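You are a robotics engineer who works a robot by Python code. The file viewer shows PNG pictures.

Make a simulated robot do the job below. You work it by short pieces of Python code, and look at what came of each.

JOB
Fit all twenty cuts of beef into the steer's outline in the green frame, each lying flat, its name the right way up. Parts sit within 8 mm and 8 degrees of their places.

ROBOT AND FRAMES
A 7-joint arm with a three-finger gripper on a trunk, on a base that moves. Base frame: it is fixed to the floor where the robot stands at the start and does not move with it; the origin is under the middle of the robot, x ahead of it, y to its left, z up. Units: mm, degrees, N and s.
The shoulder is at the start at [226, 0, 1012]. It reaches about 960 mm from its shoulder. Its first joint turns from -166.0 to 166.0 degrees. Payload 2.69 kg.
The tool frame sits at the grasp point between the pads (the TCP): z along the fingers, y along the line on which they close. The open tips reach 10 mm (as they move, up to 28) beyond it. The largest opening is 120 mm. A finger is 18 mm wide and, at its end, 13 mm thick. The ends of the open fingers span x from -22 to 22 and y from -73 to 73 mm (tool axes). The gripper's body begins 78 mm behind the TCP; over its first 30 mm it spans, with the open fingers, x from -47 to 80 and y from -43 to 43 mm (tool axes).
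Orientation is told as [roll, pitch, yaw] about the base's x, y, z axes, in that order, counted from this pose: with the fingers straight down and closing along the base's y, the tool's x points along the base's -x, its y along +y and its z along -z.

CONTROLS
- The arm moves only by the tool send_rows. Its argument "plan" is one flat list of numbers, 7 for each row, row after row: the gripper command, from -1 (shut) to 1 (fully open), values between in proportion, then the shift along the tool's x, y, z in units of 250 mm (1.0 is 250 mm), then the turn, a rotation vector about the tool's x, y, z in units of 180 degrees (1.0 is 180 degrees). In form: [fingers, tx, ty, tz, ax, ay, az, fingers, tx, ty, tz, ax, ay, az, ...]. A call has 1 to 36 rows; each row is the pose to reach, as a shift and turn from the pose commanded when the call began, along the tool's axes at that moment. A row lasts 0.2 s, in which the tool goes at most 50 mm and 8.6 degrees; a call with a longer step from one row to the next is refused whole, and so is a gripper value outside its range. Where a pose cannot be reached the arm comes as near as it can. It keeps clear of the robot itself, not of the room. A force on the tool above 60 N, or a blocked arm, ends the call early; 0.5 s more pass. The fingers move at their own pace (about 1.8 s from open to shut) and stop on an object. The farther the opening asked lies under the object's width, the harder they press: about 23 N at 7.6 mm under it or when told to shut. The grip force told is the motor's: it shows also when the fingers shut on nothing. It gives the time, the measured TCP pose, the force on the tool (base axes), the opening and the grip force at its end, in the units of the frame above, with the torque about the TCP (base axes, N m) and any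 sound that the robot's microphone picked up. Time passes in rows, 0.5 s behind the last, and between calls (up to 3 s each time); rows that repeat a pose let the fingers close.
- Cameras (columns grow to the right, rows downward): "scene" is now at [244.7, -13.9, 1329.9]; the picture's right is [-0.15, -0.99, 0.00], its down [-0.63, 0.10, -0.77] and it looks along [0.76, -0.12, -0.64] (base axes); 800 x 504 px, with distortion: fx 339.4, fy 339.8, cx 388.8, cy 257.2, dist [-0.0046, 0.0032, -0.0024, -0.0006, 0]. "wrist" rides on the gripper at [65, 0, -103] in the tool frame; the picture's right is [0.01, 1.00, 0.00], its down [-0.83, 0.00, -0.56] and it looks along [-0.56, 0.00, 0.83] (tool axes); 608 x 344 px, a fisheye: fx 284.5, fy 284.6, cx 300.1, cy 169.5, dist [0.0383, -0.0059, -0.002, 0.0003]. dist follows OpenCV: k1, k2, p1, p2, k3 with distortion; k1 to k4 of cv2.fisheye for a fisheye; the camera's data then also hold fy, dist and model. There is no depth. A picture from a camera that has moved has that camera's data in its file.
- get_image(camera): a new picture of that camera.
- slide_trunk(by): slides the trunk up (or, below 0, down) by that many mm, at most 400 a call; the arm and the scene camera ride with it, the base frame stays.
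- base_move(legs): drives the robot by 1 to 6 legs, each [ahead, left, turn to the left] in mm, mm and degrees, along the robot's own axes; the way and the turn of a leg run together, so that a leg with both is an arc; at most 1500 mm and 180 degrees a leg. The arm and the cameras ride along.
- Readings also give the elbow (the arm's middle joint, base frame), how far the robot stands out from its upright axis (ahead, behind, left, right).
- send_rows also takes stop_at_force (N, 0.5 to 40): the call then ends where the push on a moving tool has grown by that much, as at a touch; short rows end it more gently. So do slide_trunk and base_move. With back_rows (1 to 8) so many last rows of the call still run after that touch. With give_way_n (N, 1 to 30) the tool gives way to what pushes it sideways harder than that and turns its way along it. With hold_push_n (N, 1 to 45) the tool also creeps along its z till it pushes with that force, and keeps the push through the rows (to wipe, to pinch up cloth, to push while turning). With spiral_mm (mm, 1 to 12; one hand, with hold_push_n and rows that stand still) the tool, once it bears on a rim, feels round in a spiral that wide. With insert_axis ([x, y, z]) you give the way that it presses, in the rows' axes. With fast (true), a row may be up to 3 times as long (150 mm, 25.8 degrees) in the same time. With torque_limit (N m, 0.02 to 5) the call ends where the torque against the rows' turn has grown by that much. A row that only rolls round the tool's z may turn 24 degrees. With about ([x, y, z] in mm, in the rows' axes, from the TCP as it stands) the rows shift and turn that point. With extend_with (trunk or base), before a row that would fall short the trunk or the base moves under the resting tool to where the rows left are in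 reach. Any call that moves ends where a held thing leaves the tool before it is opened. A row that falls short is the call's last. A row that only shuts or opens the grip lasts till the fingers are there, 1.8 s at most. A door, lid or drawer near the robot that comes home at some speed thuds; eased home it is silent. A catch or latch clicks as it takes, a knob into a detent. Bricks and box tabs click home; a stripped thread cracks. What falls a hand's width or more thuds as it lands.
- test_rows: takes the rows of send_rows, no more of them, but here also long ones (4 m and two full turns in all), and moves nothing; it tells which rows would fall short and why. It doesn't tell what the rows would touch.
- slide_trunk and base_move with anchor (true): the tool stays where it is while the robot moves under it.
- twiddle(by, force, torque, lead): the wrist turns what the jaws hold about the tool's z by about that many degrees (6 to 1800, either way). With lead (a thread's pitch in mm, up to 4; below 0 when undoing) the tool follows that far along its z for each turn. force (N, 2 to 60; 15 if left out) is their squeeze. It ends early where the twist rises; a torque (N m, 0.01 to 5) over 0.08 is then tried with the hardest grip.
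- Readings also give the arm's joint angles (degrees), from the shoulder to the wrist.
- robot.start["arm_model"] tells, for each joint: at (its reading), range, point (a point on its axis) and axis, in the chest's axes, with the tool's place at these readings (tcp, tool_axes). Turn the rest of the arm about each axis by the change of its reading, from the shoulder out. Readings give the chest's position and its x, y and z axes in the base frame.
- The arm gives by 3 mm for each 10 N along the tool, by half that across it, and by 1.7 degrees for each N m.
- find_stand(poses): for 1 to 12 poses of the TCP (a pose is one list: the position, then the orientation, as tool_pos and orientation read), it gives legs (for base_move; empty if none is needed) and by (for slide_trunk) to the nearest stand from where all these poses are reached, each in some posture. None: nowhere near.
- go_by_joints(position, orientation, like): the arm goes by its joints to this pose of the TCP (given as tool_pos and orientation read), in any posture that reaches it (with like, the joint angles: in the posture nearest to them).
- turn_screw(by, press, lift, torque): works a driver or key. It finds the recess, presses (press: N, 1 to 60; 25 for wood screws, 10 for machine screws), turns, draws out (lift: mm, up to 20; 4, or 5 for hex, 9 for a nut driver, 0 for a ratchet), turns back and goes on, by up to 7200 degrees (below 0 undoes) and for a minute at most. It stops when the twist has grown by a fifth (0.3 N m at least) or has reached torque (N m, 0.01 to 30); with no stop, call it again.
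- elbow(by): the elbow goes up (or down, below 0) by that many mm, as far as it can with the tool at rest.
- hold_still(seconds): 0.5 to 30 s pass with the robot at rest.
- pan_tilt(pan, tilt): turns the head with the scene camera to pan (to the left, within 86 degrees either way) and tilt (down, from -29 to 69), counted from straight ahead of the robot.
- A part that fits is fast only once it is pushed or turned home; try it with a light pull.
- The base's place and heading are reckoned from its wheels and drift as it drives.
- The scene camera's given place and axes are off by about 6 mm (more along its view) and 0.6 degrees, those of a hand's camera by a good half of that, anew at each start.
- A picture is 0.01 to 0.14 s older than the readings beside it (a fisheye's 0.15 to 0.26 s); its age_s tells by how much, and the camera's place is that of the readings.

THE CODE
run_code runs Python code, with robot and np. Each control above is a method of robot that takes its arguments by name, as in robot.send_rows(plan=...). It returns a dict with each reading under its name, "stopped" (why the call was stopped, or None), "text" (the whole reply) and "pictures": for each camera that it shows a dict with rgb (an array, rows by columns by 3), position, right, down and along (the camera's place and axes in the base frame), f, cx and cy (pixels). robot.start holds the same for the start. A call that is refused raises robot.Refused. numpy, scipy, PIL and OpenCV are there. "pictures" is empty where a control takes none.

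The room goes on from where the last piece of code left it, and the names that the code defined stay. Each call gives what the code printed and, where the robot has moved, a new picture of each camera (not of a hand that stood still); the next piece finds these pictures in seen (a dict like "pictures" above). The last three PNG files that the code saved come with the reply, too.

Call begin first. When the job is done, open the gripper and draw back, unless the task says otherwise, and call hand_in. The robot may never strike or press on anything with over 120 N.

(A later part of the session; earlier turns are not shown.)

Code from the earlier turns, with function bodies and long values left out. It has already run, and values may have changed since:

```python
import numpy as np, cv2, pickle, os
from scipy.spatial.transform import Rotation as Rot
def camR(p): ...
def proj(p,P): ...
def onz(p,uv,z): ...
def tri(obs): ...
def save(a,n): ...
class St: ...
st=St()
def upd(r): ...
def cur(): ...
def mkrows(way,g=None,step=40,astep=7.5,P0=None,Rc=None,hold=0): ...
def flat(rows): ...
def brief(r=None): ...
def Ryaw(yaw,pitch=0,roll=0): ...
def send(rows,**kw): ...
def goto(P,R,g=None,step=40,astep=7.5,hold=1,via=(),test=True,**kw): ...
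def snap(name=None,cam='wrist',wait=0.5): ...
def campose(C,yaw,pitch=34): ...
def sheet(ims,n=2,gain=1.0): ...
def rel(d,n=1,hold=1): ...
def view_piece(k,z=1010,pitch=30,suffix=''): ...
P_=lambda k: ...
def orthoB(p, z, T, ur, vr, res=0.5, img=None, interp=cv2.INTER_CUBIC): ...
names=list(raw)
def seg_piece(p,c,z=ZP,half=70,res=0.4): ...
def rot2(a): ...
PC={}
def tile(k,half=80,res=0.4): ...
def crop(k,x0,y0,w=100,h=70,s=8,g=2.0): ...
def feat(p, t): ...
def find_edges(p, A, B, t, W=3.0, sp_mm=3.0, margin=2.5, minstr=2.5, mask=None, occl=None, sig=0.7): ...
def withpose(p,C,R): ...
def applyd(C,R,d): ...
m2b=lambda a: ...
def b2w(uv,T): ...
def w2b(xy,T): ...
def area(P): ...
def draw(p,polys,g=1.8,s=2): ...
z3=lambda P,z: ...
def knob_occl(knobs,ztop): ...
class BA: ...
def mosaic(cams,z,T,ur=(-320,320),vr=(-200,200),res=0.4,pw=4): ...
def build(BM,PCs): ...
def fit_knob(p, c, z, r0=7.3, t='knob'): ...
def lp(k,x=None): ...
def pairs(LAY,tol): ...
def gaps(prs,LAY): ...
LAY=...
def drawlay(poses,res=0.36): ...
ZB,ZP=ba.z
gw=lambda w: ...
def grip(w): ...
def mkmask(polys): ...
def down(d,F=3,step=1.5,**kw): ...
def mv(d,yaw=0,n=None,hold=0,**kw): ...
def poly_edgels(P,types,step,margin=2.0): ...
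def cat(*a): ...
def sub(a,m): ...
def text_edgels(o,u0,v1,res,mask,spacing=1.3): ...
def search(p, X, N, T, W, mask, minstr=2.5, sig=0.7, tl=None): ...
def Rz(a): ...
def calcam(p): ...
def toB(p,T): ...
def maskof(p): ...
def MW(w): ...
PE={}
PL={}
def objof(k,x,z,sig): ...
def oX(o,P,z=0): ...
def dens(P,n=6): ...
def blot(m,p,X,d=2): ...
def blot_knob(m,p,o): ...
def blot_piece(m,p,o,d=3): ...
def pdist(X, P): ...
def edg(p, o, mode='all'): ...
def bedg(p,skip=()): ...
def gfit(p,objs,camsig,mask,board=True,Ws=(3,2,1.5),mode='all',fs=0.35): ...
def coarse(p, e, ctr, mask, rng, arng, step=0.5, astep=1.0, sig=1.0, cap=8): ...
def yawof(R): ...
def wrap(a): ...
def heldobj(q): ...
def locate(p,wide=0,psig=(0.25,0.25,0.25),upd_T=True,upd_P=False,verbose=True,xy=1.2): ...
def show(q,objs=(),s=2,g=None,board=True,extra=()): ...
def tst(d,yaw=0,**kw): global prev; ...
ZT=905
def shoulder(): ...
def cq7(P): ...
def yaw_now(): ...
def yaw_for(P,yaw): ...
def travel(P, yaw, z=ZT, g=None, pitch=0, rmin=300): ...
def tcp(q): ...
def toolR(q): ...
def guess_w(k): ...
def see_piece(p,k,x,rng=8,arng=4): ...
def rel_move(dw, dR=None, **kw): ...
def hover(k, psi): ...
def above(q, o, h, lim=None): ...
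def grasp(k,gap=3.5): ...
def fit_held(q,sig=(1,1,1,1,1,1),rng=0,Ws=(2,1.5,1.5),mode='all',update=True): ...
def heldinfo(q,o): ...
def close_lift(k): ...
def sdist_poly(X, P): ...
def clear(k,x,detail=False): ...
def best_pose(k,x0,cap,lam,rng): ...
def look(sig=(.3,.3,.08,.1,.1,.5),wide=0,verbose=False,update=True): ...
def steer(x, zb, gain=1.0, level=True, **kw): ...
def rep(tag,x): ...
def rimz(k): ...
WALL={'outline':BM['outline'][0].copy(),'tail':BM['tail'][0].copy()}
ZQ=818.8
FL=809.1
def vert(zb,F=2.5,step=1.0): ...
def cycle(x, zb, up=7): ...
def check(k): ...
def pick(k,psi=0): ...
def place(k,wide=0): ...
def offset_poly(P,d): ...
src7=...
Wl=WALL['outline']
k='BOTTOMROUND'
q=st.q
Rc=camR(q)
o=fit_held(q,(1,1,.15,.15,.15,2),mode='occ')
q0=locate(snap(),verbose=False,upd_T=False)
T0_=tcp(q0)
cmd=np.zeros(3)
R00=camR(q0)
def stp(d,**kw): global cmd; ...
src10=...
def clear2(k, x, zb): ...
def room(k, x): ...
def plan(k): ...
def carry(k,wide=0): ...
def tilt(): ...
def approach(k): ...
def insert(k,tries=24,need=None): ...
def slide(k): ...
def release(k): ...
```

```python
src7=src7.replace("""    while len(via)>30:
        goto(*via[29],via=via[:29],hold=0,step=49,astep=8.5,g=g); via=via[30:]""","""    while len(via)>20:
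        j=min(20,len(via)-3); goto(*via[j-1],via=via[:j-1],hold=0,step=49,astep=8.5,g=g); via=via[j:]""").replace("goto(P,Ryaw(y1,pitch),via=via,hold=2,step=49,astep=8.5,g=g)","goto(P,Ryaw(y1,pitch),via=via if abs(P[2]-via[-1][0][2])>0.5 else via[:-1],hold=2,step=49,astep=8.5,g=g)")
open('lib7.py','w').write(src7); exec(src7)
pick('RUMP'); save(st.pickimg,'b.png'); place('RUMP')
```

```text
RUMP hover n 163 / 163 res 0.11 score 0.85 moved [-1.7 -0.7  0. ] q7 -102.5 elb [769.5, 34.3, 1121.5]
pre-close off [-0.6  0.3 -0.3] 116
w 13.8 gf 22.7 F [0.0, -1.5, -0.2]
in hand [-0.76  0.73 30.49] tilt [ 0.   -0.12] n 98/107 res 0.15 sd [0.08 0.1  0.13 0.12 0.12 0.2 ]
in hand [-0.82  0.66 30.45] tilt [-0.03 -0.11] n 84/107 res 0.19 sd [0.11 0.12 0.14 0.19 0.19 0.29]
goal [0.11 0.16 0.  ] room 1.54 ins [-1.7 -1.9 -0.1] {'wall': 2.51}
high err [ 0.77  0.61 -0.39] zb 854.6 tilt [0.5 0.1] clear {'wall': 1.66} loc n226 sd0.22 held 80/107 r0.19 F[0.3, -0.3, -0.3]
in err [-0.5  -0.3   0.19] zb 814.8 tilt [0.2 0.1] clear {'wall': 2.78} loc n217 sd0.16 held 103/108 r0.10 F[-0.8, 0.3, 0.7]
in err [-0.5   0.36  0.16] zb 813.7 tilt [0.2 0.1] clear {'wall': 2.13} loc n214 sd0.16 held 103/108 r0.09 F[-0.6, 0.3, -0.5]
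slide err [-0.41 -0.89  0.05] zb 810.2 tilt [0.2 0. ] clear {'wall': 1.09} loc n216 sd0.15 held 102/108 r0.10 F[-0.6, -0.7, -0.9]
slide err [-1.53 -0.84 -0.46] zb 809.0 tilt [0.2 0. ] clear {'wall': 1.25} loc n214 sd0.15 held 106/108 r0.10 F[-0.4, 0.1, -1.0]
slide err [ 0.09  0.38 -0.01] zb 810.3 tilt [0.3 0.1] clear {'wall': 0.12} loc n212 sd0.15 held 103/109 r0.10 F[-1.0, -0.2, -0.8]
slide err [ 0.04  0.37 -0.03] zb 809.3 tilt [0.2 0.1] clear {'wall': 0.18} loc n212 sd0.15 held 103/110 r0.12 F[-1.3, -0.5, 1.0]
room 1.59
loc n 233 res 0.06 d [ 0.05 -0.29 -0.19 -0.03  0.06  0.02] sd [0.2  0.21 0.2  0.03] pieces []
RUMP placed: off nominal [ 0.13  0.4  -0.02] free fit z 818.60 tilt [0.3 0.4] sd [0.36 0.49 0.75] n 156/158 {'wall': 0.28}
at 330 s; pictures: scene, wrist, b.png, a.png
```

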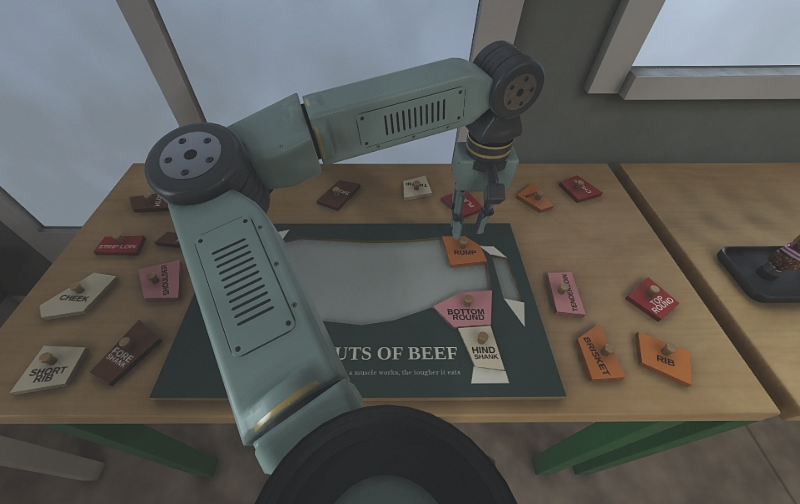

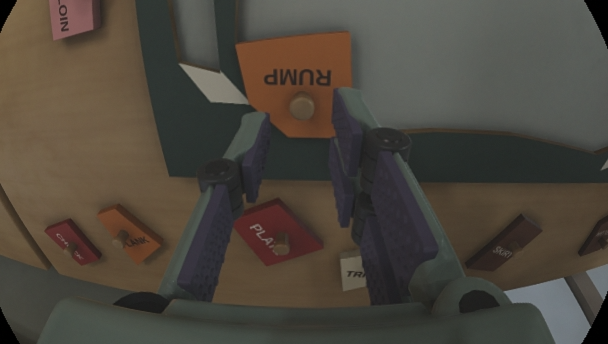

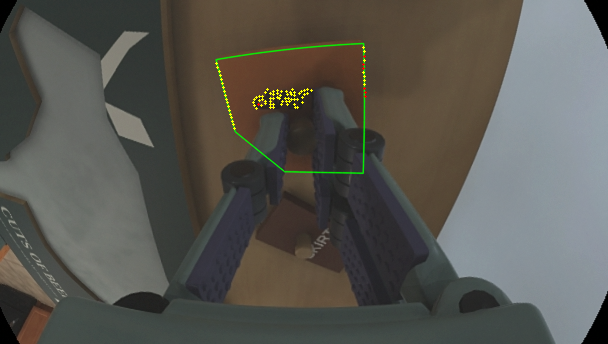

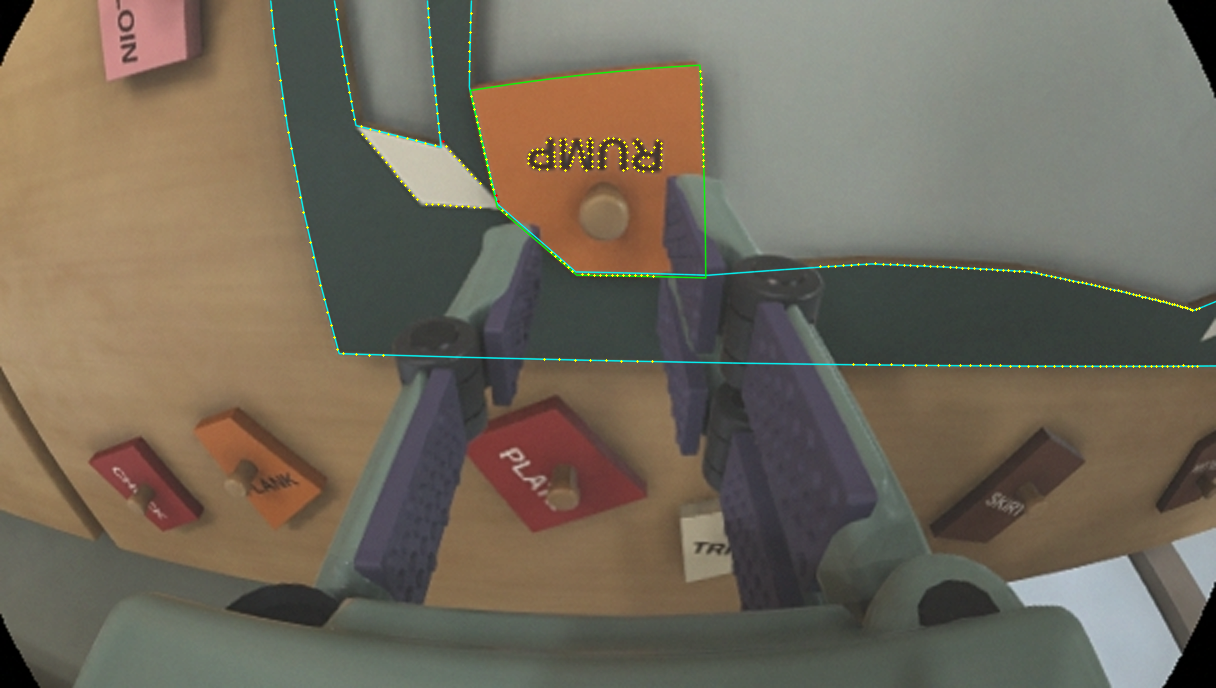

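```python
pick('TOPROUND'); save(st.pickimg,'b.png'); place('TOPROUND')
```

```text
TOPROUND hover n 242 / 246 res 0.13 score 0.99 moved [-0.6  0.5 -0.2] q7 57.1 elb [849.3, -321.3, 1101.0]
pre-close off [-0.  -0.6 -0.2] 206
w 13.2 gf 23.0 F [-0.1, 0.5, -0.3]
in hand [-0.21  1.17 30.58] tilt [-0.09 -0.01] n 187/194 res 0.14 sd [0.05 0.04 0.12 0.12 0.12 0.11]
in hand [-0.21  1.17 30.59] tilt [-0.07 -0.02] n 186/193 res 0.13 sd [0.05 0.04 0.11 0.18 0.18 0.11]
goal [0.33 0.51 0.08] room 1.90 ins [-1.  -0.3 -0.1] {'wall': 1.5, 'BOTTOMROUND': 1.48, 'RUMP': 1.48}
high err [-0.94  1.09 -1.05] zb 857.6 tilt [0.4 0.1] clear {'wall': 2.1, 'BOTTOMROUND': 2.17, 'RUMP': -0.3} loc n249 sd0.23 held 186/193 r0.14 F[-0.5, 1.0, -0.6]
in err [-0.71 -0.17 -0.03] zb 815.0 tilt [-0.1  0.2] clear {'wall': 2.21, 'BOTTOMROUND': 1.35, 'RUMP': 1.54} loc n224 sd0.17 held 186/191 r0.13 F[-1.3, -0.1, -0.4]
in err [-0.67 -0.14 -0.08] zb 813.9 tilt [-0.1  0.1] clear {'wall': 2.21, 'BOTTOMROUND': 1.36, 'RUMP': 1.49} loc n224 sd0.17 held 187/191 r0.13 F[0.0, -1.5, -0.8]
slide err [ 0.28 -0.39 -0.27] zb 809.8 tilt [-0.1  0.2] clear {'wall': 0.24, 'BOTTOMROUND': 1.2, 'RUMP': 1.66} loc n219 sd0.16 held 187/191 r0.12 F[0.1, 1.1, -0.7]
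room 1.94
loc n 235 res 0.06 d [-0.21 -0.09 -0.38 -0.01  0.04  0.05] sd [0.2  0.22 0.19 0.04] pieces [('BOTTOM', 60, [0.0, -0.3, -0.1])]
TOPROUND placed: off nominal [ 0.51  0.14 -0.02] free fit z 818.49 tilt [-0.5  0.7] sd [0.35 0.77 0.73] n 228/247 {'wall': 0.31, 'BOTTOMROUND': 1.31, 'RUMP': 1.71}
at 360 s; pictures: scene, wrist, b.png, a.png
```

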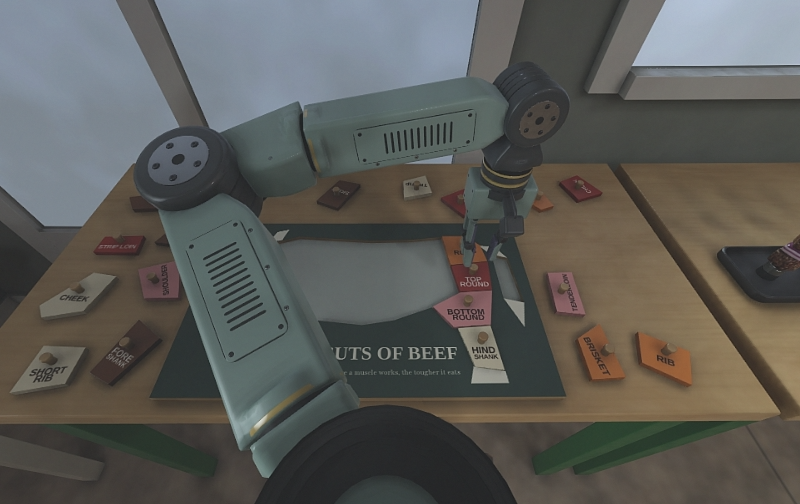

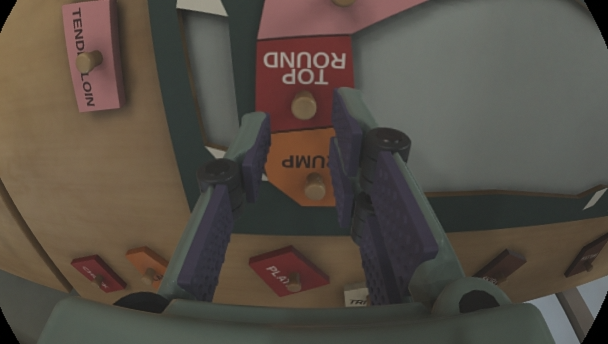

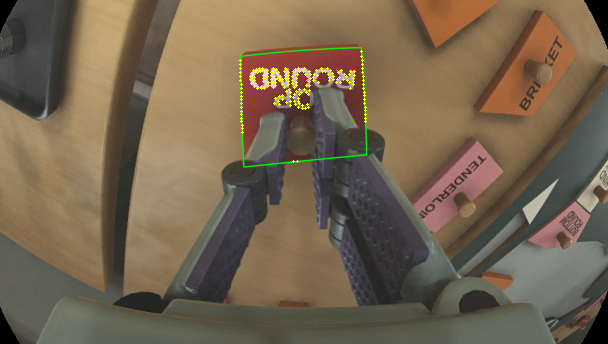

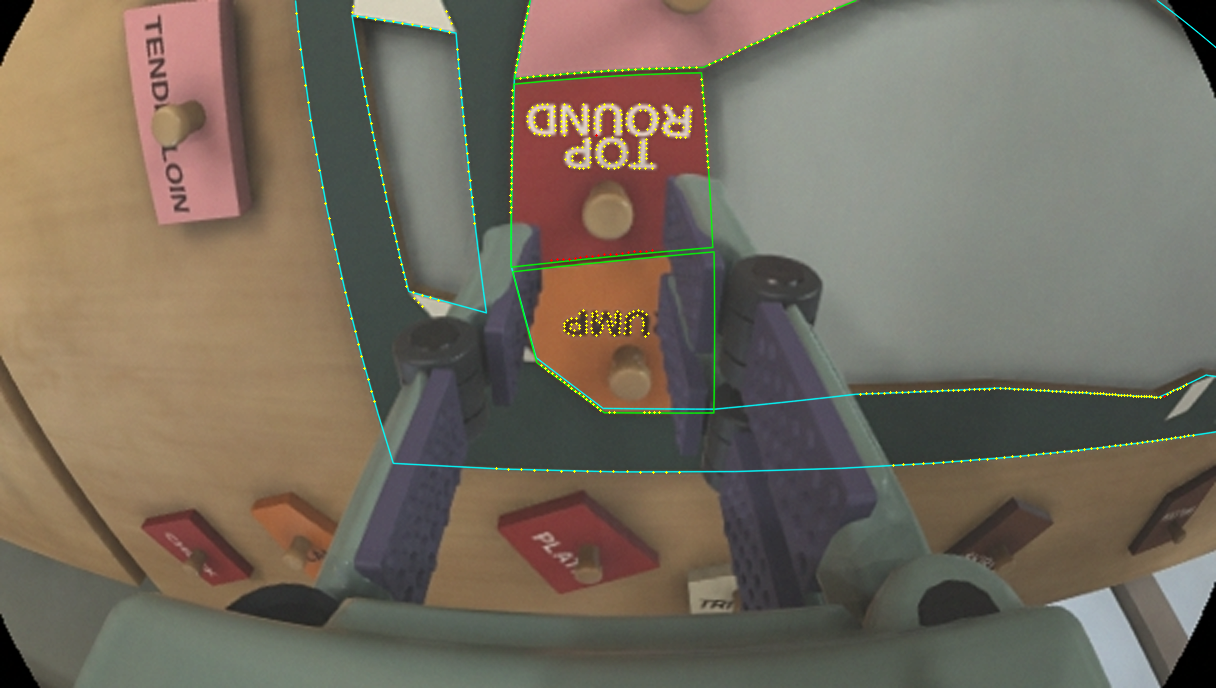

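```python
pick('TRITIP'); save(st.pickimg,'b.png'); place('TRITIP')
pick('FLANK'); save(st.pickimg,'b.png'); place('FLANK')
```

```text
TRITIP hover n 163 / 169 res 0.16 score 1.00 moved [ 0.6  0.4 -0.2] q7 -30.0 elb [852.2, -95.2, 1111.0]
pre-close off [-0.  -0.3  0. ] 113
w 13.7 gf 22.6 F [-0.2, 1.0, 0.0]
in hand [ 0.27  1.14 30.73] tilt [-0.15  0.15] n 99/105 res 0.13 sd [0.07 0.06 0.13 0.12 0.12 0.16]
in hand [ 0.22  1.1  30.68] tilt [-0.2   0.14] n 100/104 res 0.15 sd [0.08 0.07 0.12 0.19 0.19 0.17]
goal [ 0.55 -0.28  0.11] room 1.90 ins [-1.5  1.9  0.1] {'wall': 2.5, 'BOTTOMROUND': 3.08, 'RUMP': 2.51, 'TOPROUND': 2.59}
high err [-0.54  0.46  1.11] zb 854.3 tilt [-0.3  0.2] clear {'wall': 2.66, 'BOTTOMROUND': 2.97, 'RUMP': 3.54, 'TOPROUND': 2.51} loc n346 sd0.18 held 81/105 r0.21 F[0.1, -0.1, 0.4]
in err [0.27 0.37 0.05] zb 814.0 tilt [ 0.4 -0.1] clear {'wall': 2.86, 'BOTTOMROUND': 3.23, 'RUMP': 2.21, 'TOPROUND': 2.25} loc n301 sd0.20 held 93/104 r0.17 F[0.0, 0.0, -0.5]
slide err [-0.16  0.65  0.24] zb 809.9 tilt [ 0.3 -0.1] clear {'wall': 1.83, 'BOTTOMROUND': 1.18, 'RUMP': 1.95, 'TOPROUND': 1.35} loc n287 sd0.19 held 98/104 r0.17 F[1.0, 0.3, 1.9]
slide! err [-0.01  0.64  0.3 ] zb 809.8 tilt [ 0.3 -0. ] clear {'wall': 1.97, 'BOTTOMROUND': 1.05, 'RUMP': 1.88, 'TOPROUND': 1.17} loc n284 sd0.19 held 94/104 r0.15 F[-1.7, -0.4, 3.0]
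slide! err [0.06 0.95 0.34] zb 809.8 tilt [ 0.3 -0. ] clear {'wall': 2.25, 'BOTTOMROUND': 1.26, 'RUMP': 1.59, 'TOPROUND': 1.03} loc n287 sd0.19 held 94/104 r0.14 F[-1.6, -0.1, 2.4]
slide err [0.51 0.67 0.41] zb 809.8 tilt [ 0.3 -0. ] clear {'wall': 2.46, 'BOTTOMROUND': 0.74, 'RUMP': 1.57, 'TOPROUND': 0.6} loc n285 sd0.19 held 93/104 r0.16 F[-0.3, 0.5, 3.2]
room 1.24
loc n 339 res 0.08 d [-0.61 -0.22  0.1  -0.06  0.07 -0.08] sd [0.17 0.18 0.15 0.03] pieces [('TRITIP', 126, [0.2, 0.5, -0.3])]
TRITIP placed: off nominal [1.31 0.9  0.24] free fit z 819.22 tilt [-0.4  1.7] sd [0.35 0.57 0.83] n 160/166 {'wall': 2.82, 'BOTTOMROUND': 1.57, 'RUMP': 1.05, 'TOPROUND': 0.47}
FLANK hover n 157 / 157 res 0.08 score 0.83 moved [-1.9 -0.  -0.1] q7 -71.6 elb [857.0, -296.1, 1097.0]
pre-close off [ 0.6  0.6 -0.8] 108
w 13.4 gf 22.5 F [0.3, -0.7, -0.5]
in hand [ 0.53  0.41 29.96] tilt [0.22 0.03] n 92/101 res 0.14 sd [0.13 0.07 0.17 0.12 0.12 0.17]
in hand [ 0.68  0.51 29.98] tilt [0.23 0.03] n 80/101 res 0.14 sd [0.13 0.07 0.14 0.2  0.2  0.21]
goal [ 0.08 -0.24  0.05] room 1.59 ins [-0.7  1.9 -0. ] {'wall': 2.5, 'BOTTOMROUND': 3.92, 'TRITIP': 3.15}
high err [-1.44 -4.32  2.36] zb 855.3 tilt [ 0.2 -0.1] clear {'wall': -2.84, 'BOTTOMROUND': 3.3, 'TRITIP': 4.42} loc n412 sd0.17 held 74/101 r0.13 F[0.5, 0.2, 0.9]
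in err [-0.54 -1.25  0.12] zb 814.4 tilt [-0.2  0.1] clear {'wall': 1.39, 'BOTTOMROUND': 3.72, 'TRITIP': 4.02} loc n322 sd0.16 held 87/101 r0.21 F[0.1, -0.3, 0.3]
slide err [-0.52  0.61  0.04] zb 809.2 tilt [-0.1  0.1] clear {'wall': 1.19, 'BOTTOMROUND': 3.03, 'TRITIP': 3.35} loc n302 sd0.16 held 86/100 r0.22 F[-0.7, 0.6, -0.9]
slide err [-0.51  0.64  0.05] zb 809.2 tilt [-0.1  0.2] clear {'wall': 1.21, 'BOTTOMROUND': 3.03, 'TRITIP': 3.33} loc n303 sd0.16 held 87/100 r0.23 F[0.4, 0.3, 0.0]
slide err [-0.6   0.05 -0.01] zb 810.1 tilt [-0.1  0.1] clear {'wall': 0.73, 'BOTTOMROUND': 2.93, 'TRITIP': 3.6} loc n302 sd0.16 held 89/100 r0.20 F[1.2, -0.4, 0.8]
slide err [ 0.31  0.11 -0.37] zb 810.0 tilt [-0.   0.2] clear {'wall': 0.33, 'BOTTOMROUND': 2.18, 'TRITIP': 2.55} loc n303 sd0.16 held 93/100 r0.17 F[1.0, 0.5, -0.5]
room 1.35
loc n 408 res 0.08 d [ 0.49  0.27 -0.51  0.01 -0.07 -0.  ] sd [0.19 0.15 0.08 0.02] pieces [('RUMP', 84, [0.4, 0.0, 0.0]), ('TRITIP', 94, [0.3, -0.0, 0.2])]
FLANK placed: off nominal [ 0.57  0.04 -0.08] free fit z 818.58 tilt [0.5 1.1] sd [0.43 0.49 0.84] n 149/153 {'wall': 0.5, 'BOTTOMROUND': 2.04, 'TRITIP': 2.62}
at 441 s; pictures: scene, wrist, b.png, a.png
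```

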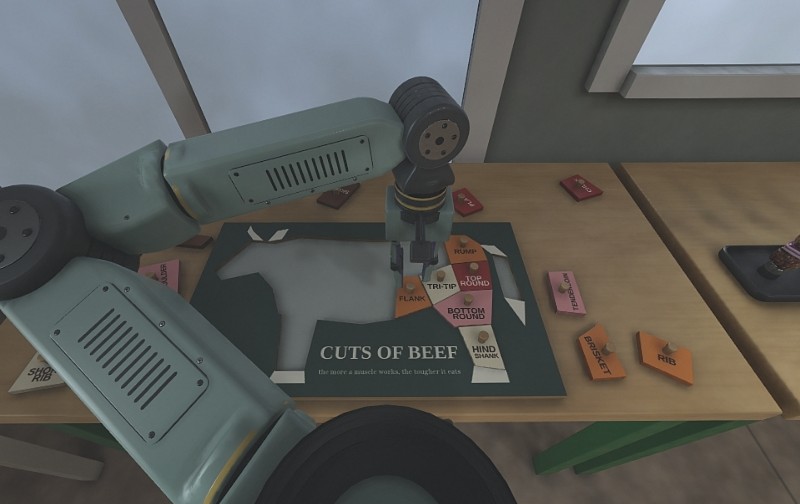

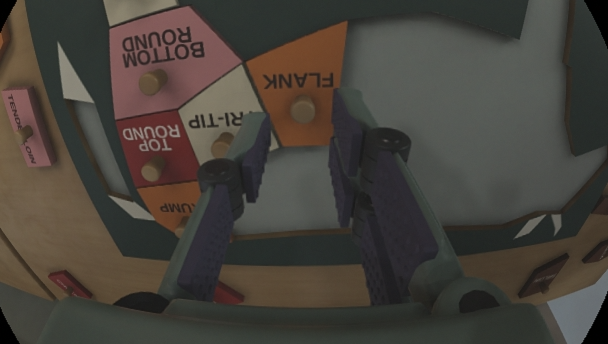

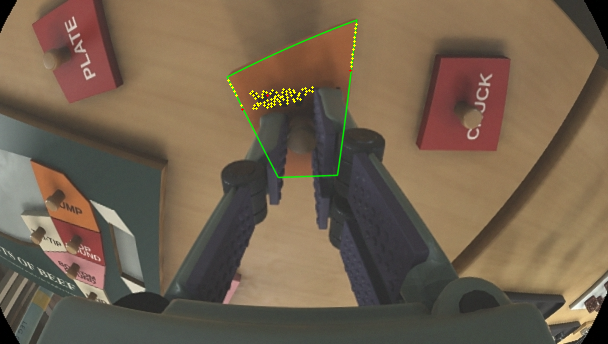

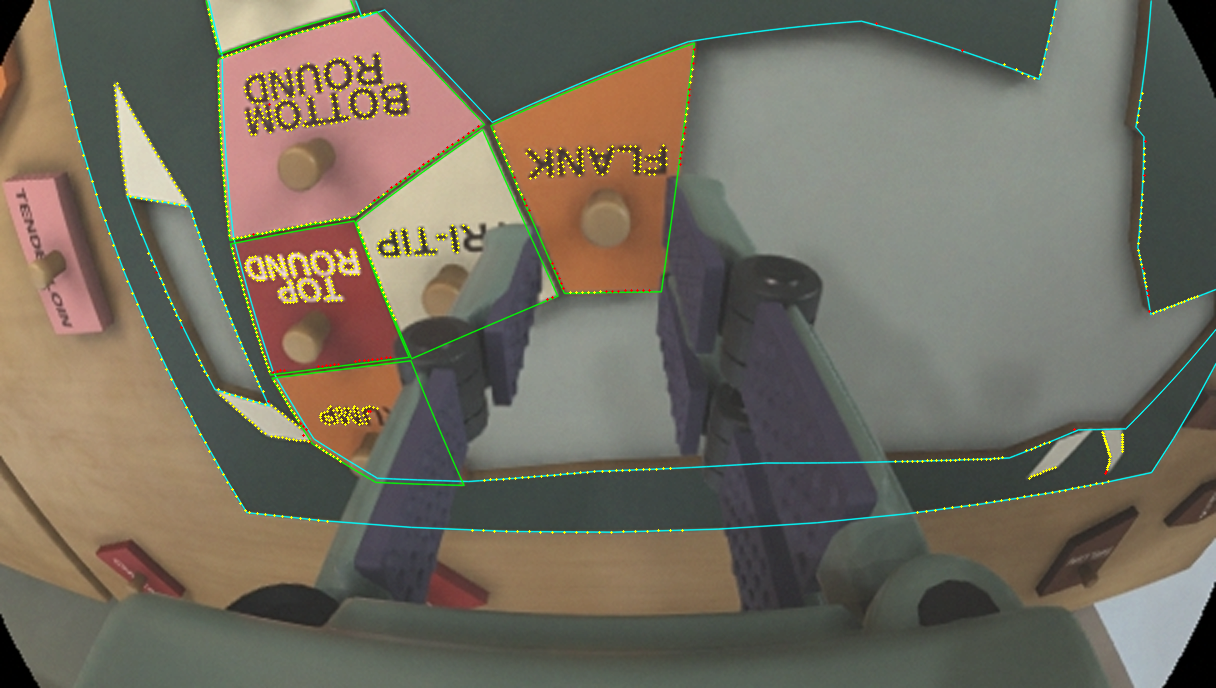

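```python
src10=src10.replace("and st.zb<FL+1.1: break","and st.zb<st.fl+1.3: break").replace("r=steer(x,FL+0.4,step=1.0,stop_at_force=2.5,level=False); look(); rep('slide'+('!' if r['stopped'] else ''),x)",
"r=steer(x,st.fl+0.7,step=1.0,stop_at_force=2.5,level=False); look(); rep('slide'+('!' if r['stopped'] else ''),x)\n        if st.last['ft_force'][2]>1.6 and st.zb<FL+1.2: st.fl=max(st.fl,st.zb)").replace("x=st.goal; e=np.linalg.norm(st.x[:2]-x[:2]); want","st.fl=FL; x=st.goal; e=np.linalg.norm(st.x[:2]-x[:2]); want").replace("if st.zb>FL+1.1:\n        r=vert(FL,2,0.5)","if st.zb>st.fl+1.3:\n        r=vert(st.fl,2,0.5)").replace("if st.zb>FL+1.3: raise","if st.zb>st.fl+1.5: raise")
exec(src10)
pick('SKIRT'); save(st.pickimg,'b.png'); place('SKIRT')
pick('PLATE'); save(st.pickimg,'c.png'); place('PLATE')
```

```text
SKIRT hover n 154 / 170 res 0.12 score 0.76 moved [ 0.4 -1.5  0. ] q7 1.2 elb [795.5, 6.8, 1113.0]
pre-close off [ 0.4 -0.1  0.1] 100
w 13.5 gf 23.0 F [0.1, -0.2, -0.8]
in hand [ 0.61  0.8  30.85] tilt [-0.11  0.09] n 78/101 res 0.19 sd [0.08 0.1  0.18 0.12 0.12 0.25]
in hand [ 0.62  0.77 30.81] tilt [-0.15  0.1 ] n 79/101 res 0.22 sd [0.07 0.1  0.14 0.2  0.19 0.26]
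goal [ 0.39 -0.36 -0.08] room 1.78 ins [-0.8  1.9  0. ] {'wall': 2.5, 'FLANK': 2.5}
high err [-3.71  0.36  1.59] zb 854.9 tilt [-0.1 -0.1] clear {'wall': 2.17, 'FLANK': 4.97} loc n387 sd0.17 held 80/101 r0.13 F[0.5, 0.1, -0.5]
in err [-0.23  0.13  0.04] zb 814.0 tilt [ 0. -0.] clear {'wall': 2.68, 'FLANK': 2.72} loc n247 sd0.15 held 88/101 r0.12 F[0.8, 0.4, -0.4]
slide err [-0.51  0.4   0.06] zb 809.7 tilt [0. 0.] clear {'wall': 0.94, 'FLANK': 2.07} loc n214 sd0.15 held 91/101 r0.14 F[0.0, 0.0, -0.2]
room 1.22
loc n 404 res 0.07 d [-0.13 -0.12 -0.18  0.09  0.01 -0.04] sd [0.19 0.15 0.1  0.02] pieces [('SKIRT', 101, [0.0, 0.3, 0.1])]
SKIRT placed: off nominal [-0.09  0.38  0.06] free fit z 819.18 tilt [-0.1 -0.6] sd [0.61 1.31 1.24] n 101/101 {'wall': 1.3, 'FLANK': 2.25}
PLATE hover n 151 / 151 res 0.11 score 0.93 moved [ 0.4  0.4 -0. ] q7 9.8 elb [854.0, -121.6, 1114.0]
pre-close off [0.3 0.1 0.3] 102
w 13.5 gf 22.8 F [-0.6, -0.4, -1.2]
in hand [ 0.43  0.83 30.99] tilt [-0.04  0.12] n 96/97 res 0.11 sd [0.06 0.09 0.13 0.12 0.12 0.19]
in hand [ 0.44  0.85 30.96] tilt [-0.05  0.12] n 96/97 res 0.11 sd [0.05 0.09 0.12 0.18 0.19 0.19]
goal [ 0.24 -0.18  0.01] room 1.50 ins [-1.4  2.2  0. ] {'wall': 2.5, 'SKIRT': 2.58}
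high err [-0.94  1.28  0.97] zb 853.6 tilt [-0.5 -0. ] clear {'wall': 3.09, 'SKIRT': 3.05} loc n370 sd0.15 held 97/97 r0.11 F[-0.9, 0.7, -1.3]
in err [-0.61 -0.08 -0.06] zb 812.1 tilt [-0.1  0.1] clear {'wall': 2.38, 'SKIRT': 3.15} loc n223 sd0.14 held 96/97 r0.09 F[0.0, -0.2, 0.0]
slide! err [-0.78 -0.05 -0.23] zb 810.0 tilt [-0.2 -0.1] clear {'wall': 0.36, 'SKIRT': 1.77} loc n231 sd0.13 held 97/97 r0.11 F[0.9, 0.7, -1.8]
slide err [-0.27  0.02 -0.27] zb 809.9 tilt [-0.2 -0.1] clear {'wall': 0.46, 'SKIRT': 1.25} loc n226 sd0.13 held 97/97 r0.11 F[0.3, -0.1, -0.5]
room 1.30
loc n 388 res 0.07 d [ 0.09  0.76 -0.64  0.09  0.07  0.01] sd [0.14 0.15 0.1  0.02] pieces []
PLATE placed: off nominal [ 0.    0.03 -0.19] free fit z 818.36 tilt [0.1 0.7] sd [0.33 0.53 0.76] n 153/153 {'wall': 0.71, 'SKIRT': 1.43}
at 509 s; pictures: scene, wrist, b.png, c.png, a.png
```

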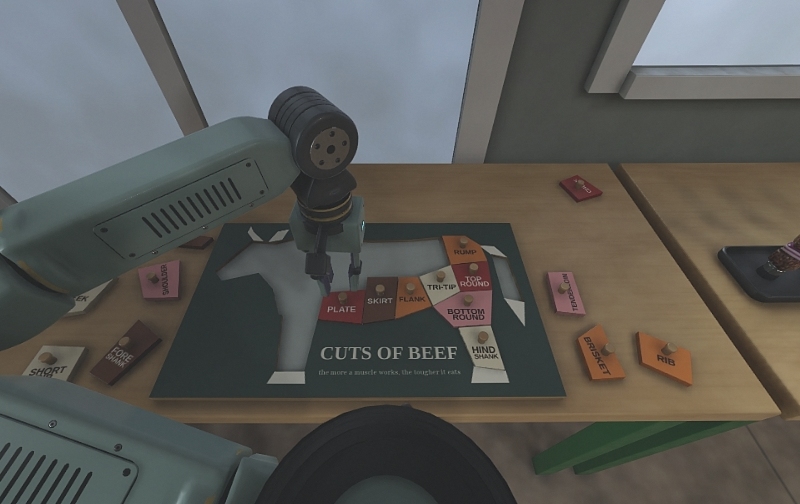

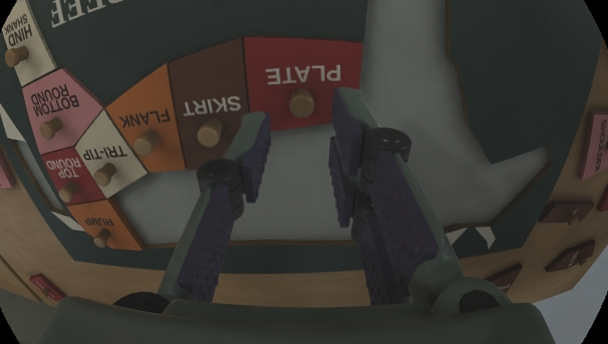

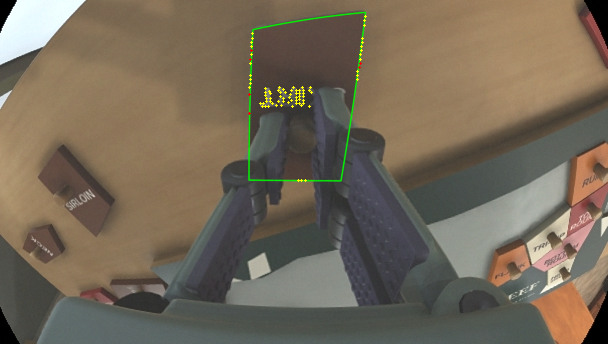

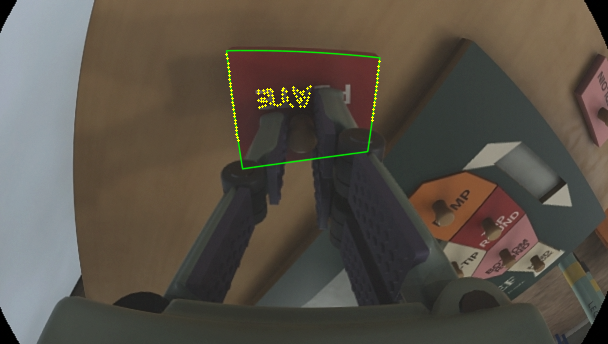

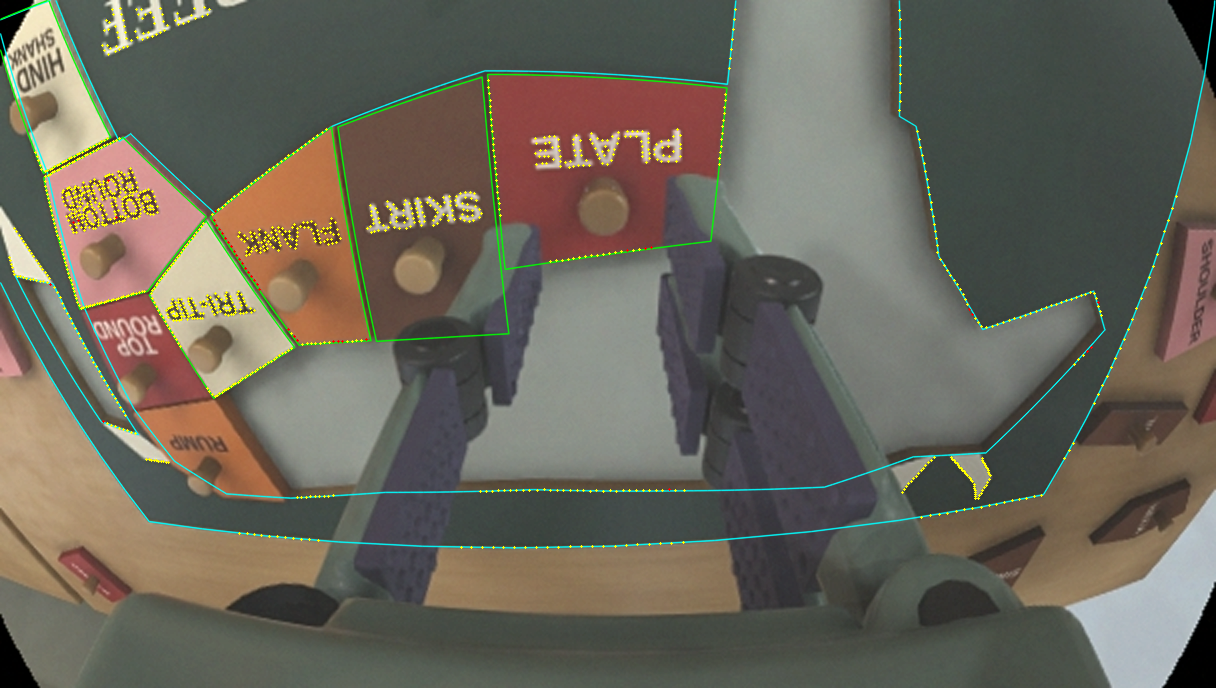

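```python
k='OXTAIL'
slot=WALL['tail'][::-1]; new=(offset_poly(slot,-0.76)-LAY[k][:2])@rot2(LAY[k][2]); print(new.round(2),PC[k]['poly'].round(2))
old_tail=PC[k]['poly'].copy(); PC[k]['poly']=new
txt=sub(PE[k],PE[k]['I']<0); PE[k]=cat(poly_edgels(new,['brown']*4,1.5),txt)
pick(k); save(st.pickimg,'b.png')
travel([*b2w((-20,70),st.T),ZT-10],st.T[2]); q=locate(snap('tail_air'))
PE[k]=cat(poly_edgels(new,['green']*4,1.0),txt)
o=fit_held(q,(1,1,.2,.2,.2,2),mode='occ'); print(heldinfo(q,o),o['d'].round(2))
save(show(q,[o],board=False,s=4)[:800,800:1600],'a.png')
```

```text
[[-14.89 -50.82]
 [ 16.59 -60.07]
 [ 12.64  37.33]
 [-14.49  46.58]] [[ 16.56 -60.22]
 [ 12.39  38.18]
 [-14.31  46.28]
 [-14.84 -50.87]]
OXTAIL hover n 135 / 189 res 0.23 score 0.51 moved [ 0.  -0.6 -0.1] q7 -74.2 elb [650.0, 119.8, 1113.5]
pre-close off [ 0.3 -0.4 -0.1] 98
w 13.6 gf 23.3 F [0.3, 0.1, 0.0]
in hand [ 0.35  0.8  30.72] tilt [-0.02 -0.14] n 61/90 res 0.20 sd [0.1  0.12 0.19 0.12 0.12 0.2 ]
in hand [ 0.25  0.82 30.67] tilt [ 0.08 -0.14] n 54/92 res 0.17 sd [0.09 0.11 0.14 0.18 0.2  0.21]
loc n 339 res 0.08 d [ 0.24 -0.35 -0.09  0.02  0.06 -0.  ] sd [0.23 0.18 0.11 0.02] pieces []
in hand [ 0.4   0.78 30.42] tilt [-0.07 -0.13] n 87/119 res 0.17 sd [0.08 0.11 0.17 0.19 0.2  0.15] [ 0.04 -0.15  0.25 -0.15 -0.01 -0.18]
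at 535 s; pictures: scene, wrist, b.png, a.png
```

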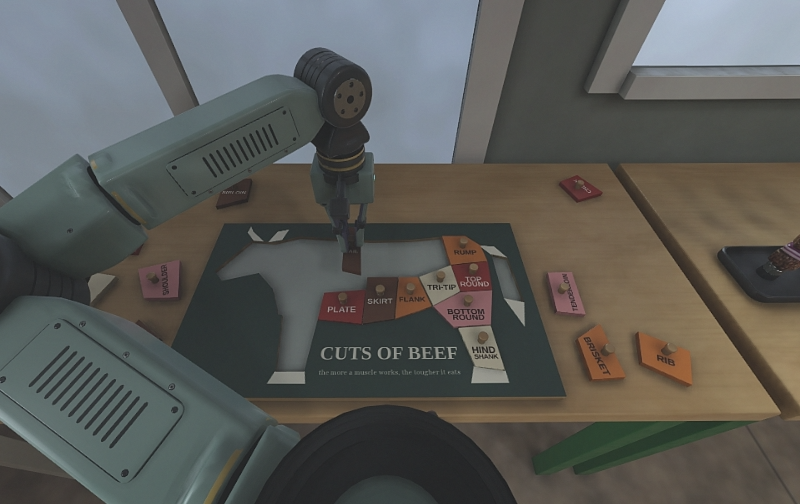

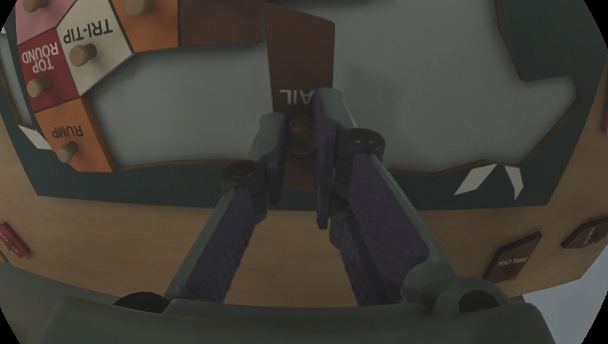

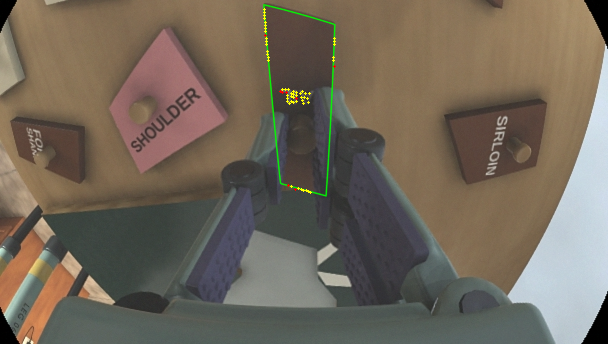

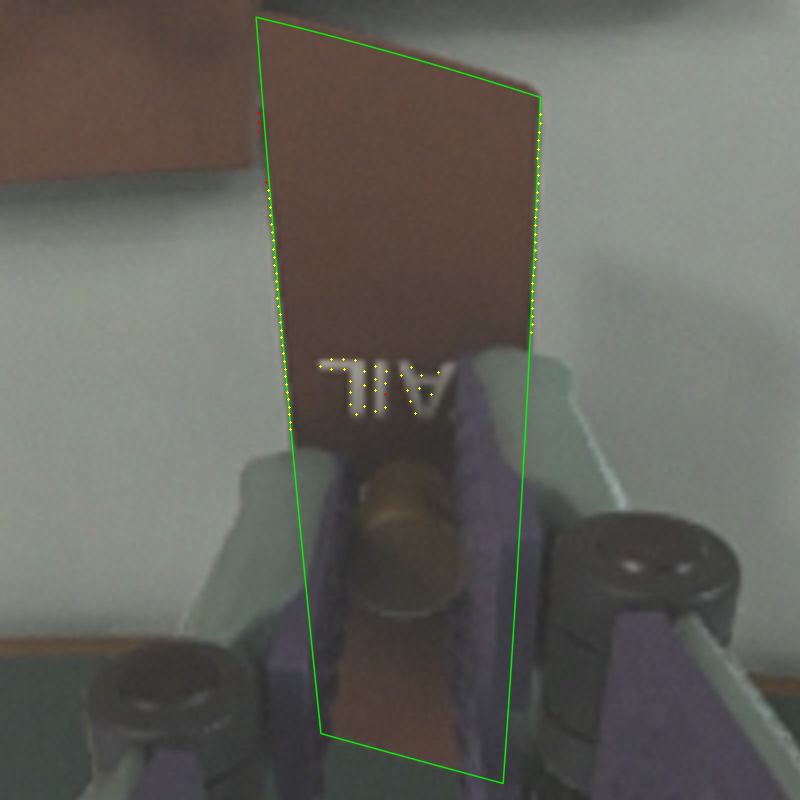

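```python
travel([*b2w((-105,15),st.T),ZT-10],st.T[2]); q=locate(snap('tail_air2'))
o=fit_held(q,(1,1,.12,.15,.15,2),mode='occ'); print(heldinfo(q,o),o['d'].round(2))
save(show(q,[o],board=False,s=4)[:800,800:1600],'b.png')
HT=dict(st.held); PE[k]=cat(poly_edgels(new,['brown']*4,1.5),txt)
_look=look
def look(sig=None,wide=0,verbose=False,update=True):
    p=snap(wait=0.5); q=locate(p,wide=wide,verbose=verbose); o=heldobj(q)
    t=fit_held(q,(1,1,.01,.01,.01,.01),Ws=(1.5,1.5),update=False,mode='text'); o.update({a:t[a] for a in('n','nvis','res','pts','r')})
    if np.abs(t['d'][:2]).max()>0.3 or t['n']<0.6*t['nvis']: print('text says slip',t['d'].round(2),t['n'])
    st.q,st.o=q,o; st.x=np.r_[o['t'][:2],yawof(o['R'])]; st.zb=o['t'][2]-10
    return q,o
st.goal=LAY[k].copy(); st.ins=LAY[k].copy()
xy=b2w(st.ins[:2],st.T); travel([*xy,ZT-10],st.T[2]+st.psi+st.ins[2]); look(verbose=True); rep('high',st.ins)
approach(k); rep('h6',st.ins)
save(show(st.q,[st.o]),'a.png')
```

```text
loc n 241 res 0.09 d [ 0.18  0.71  0.86  0.11  0.04 -0.16] sd [0.19 0.18 0.1  0.03] pieces []
in hand [ 0.4   0.87 30.29] tilt [-0.19 -0.13] n 118/120 res 0.13 sd [0.06 0.09 0.1  0.12 0.15 0.1 ] [-0.09 -0.    0.13 -0.12 -0.01  0.24]
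loc n 164 res 0.08 d [-1.16  0.13 -1.75  0.06 -0.02  0.1 ] sd [0.21 0.24 0.17 0.04] pieces [('TRITIP', 146, [-0.4, 0.1, -0.0]), ('FLANK', 137, [-0.3, 0.1, -0.0])]
high err [-1.32  0.52  1.12] zb 855.4 tilt [0.4 0.2] clear {'wall': -1.45} loc n164 sd0.24 held 29/30 r0.17 F[-0.1, -0.3, -0.1]
h6 err [-0.24 -1.11 -0.34] zb 823.3 tilt [-0.  -0.4] clear {'wall': -0.57} loc n145 sd0.21 held 29/30 r0.18 F[0.4, 0.1, -0.4]
at 544 s; pictures: scene, wrist, b.png, a.png
```

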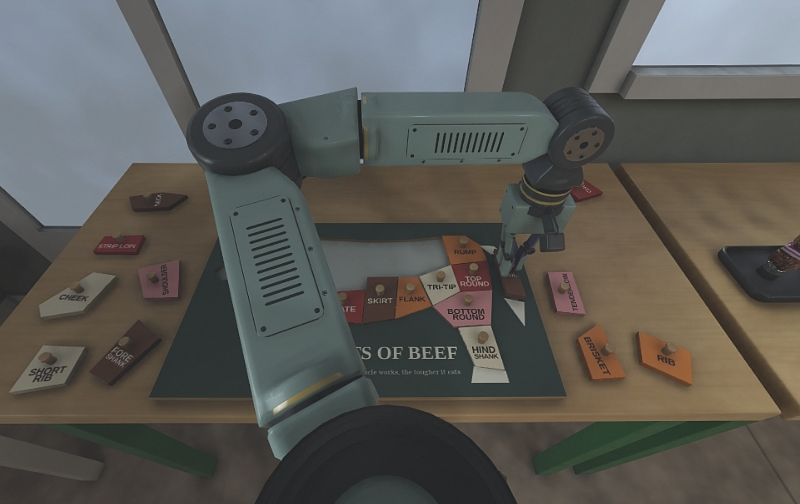

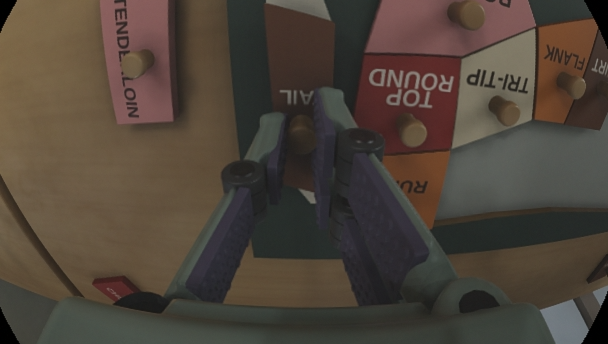

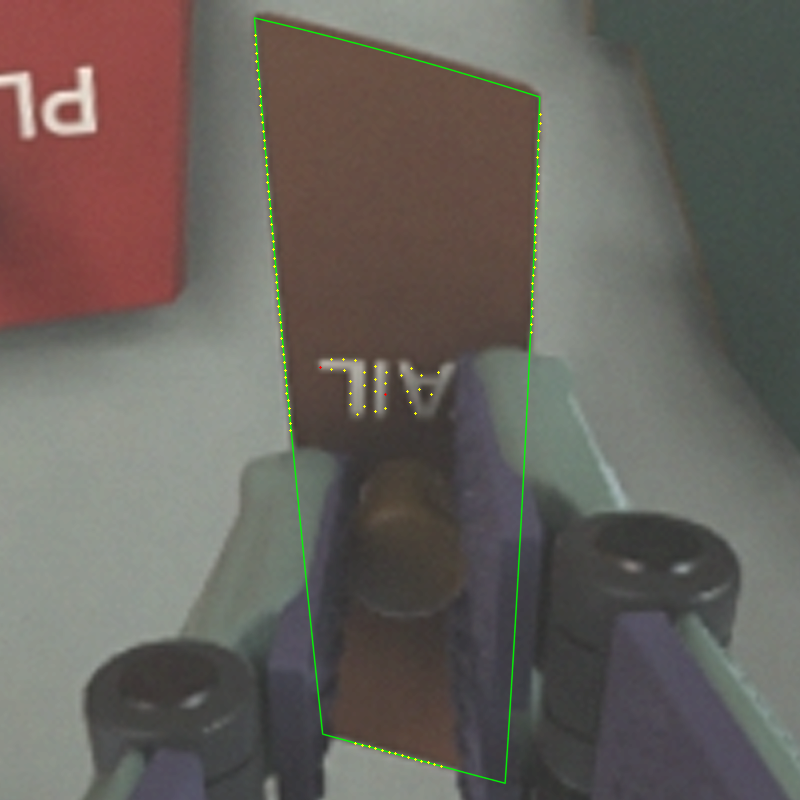

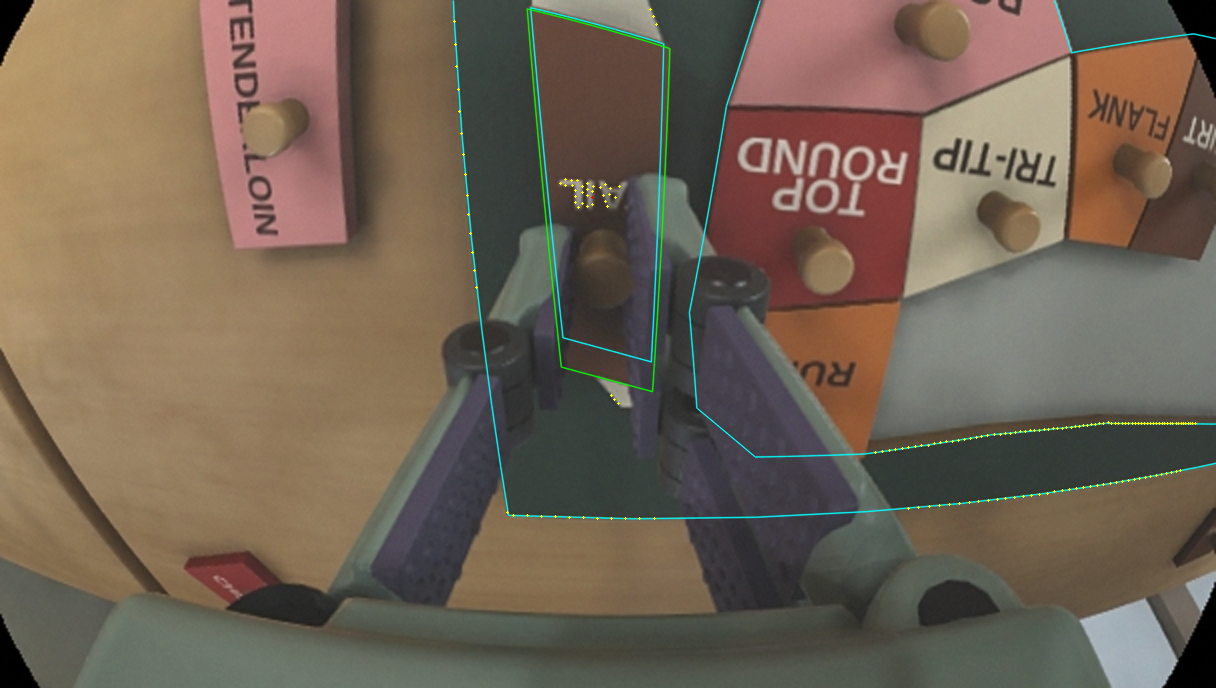

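```python
insert(k,need=0.3); rep('end',st.ins); save(show(st.q,[st.o]),'a.png')
```

```text
in err [-0.55  0.48  0.16] zb 814.2 tilt [ 0.  -0.3] clear {'wall': 0.09} loc n145 sd0.20 held 29/30 r0.15 F[0.6, 0.6, -0.9]
end err [0.68 0.43 0.12] zb 809.9 tilt [ 0.  -0.4] clear {'wall': -0.07} loc n143 sd0.19 held 30/30 r0.16 F[-0.3, 0.0, -0.7]
at 552 s; pictures: scene, wrist, a.png
```

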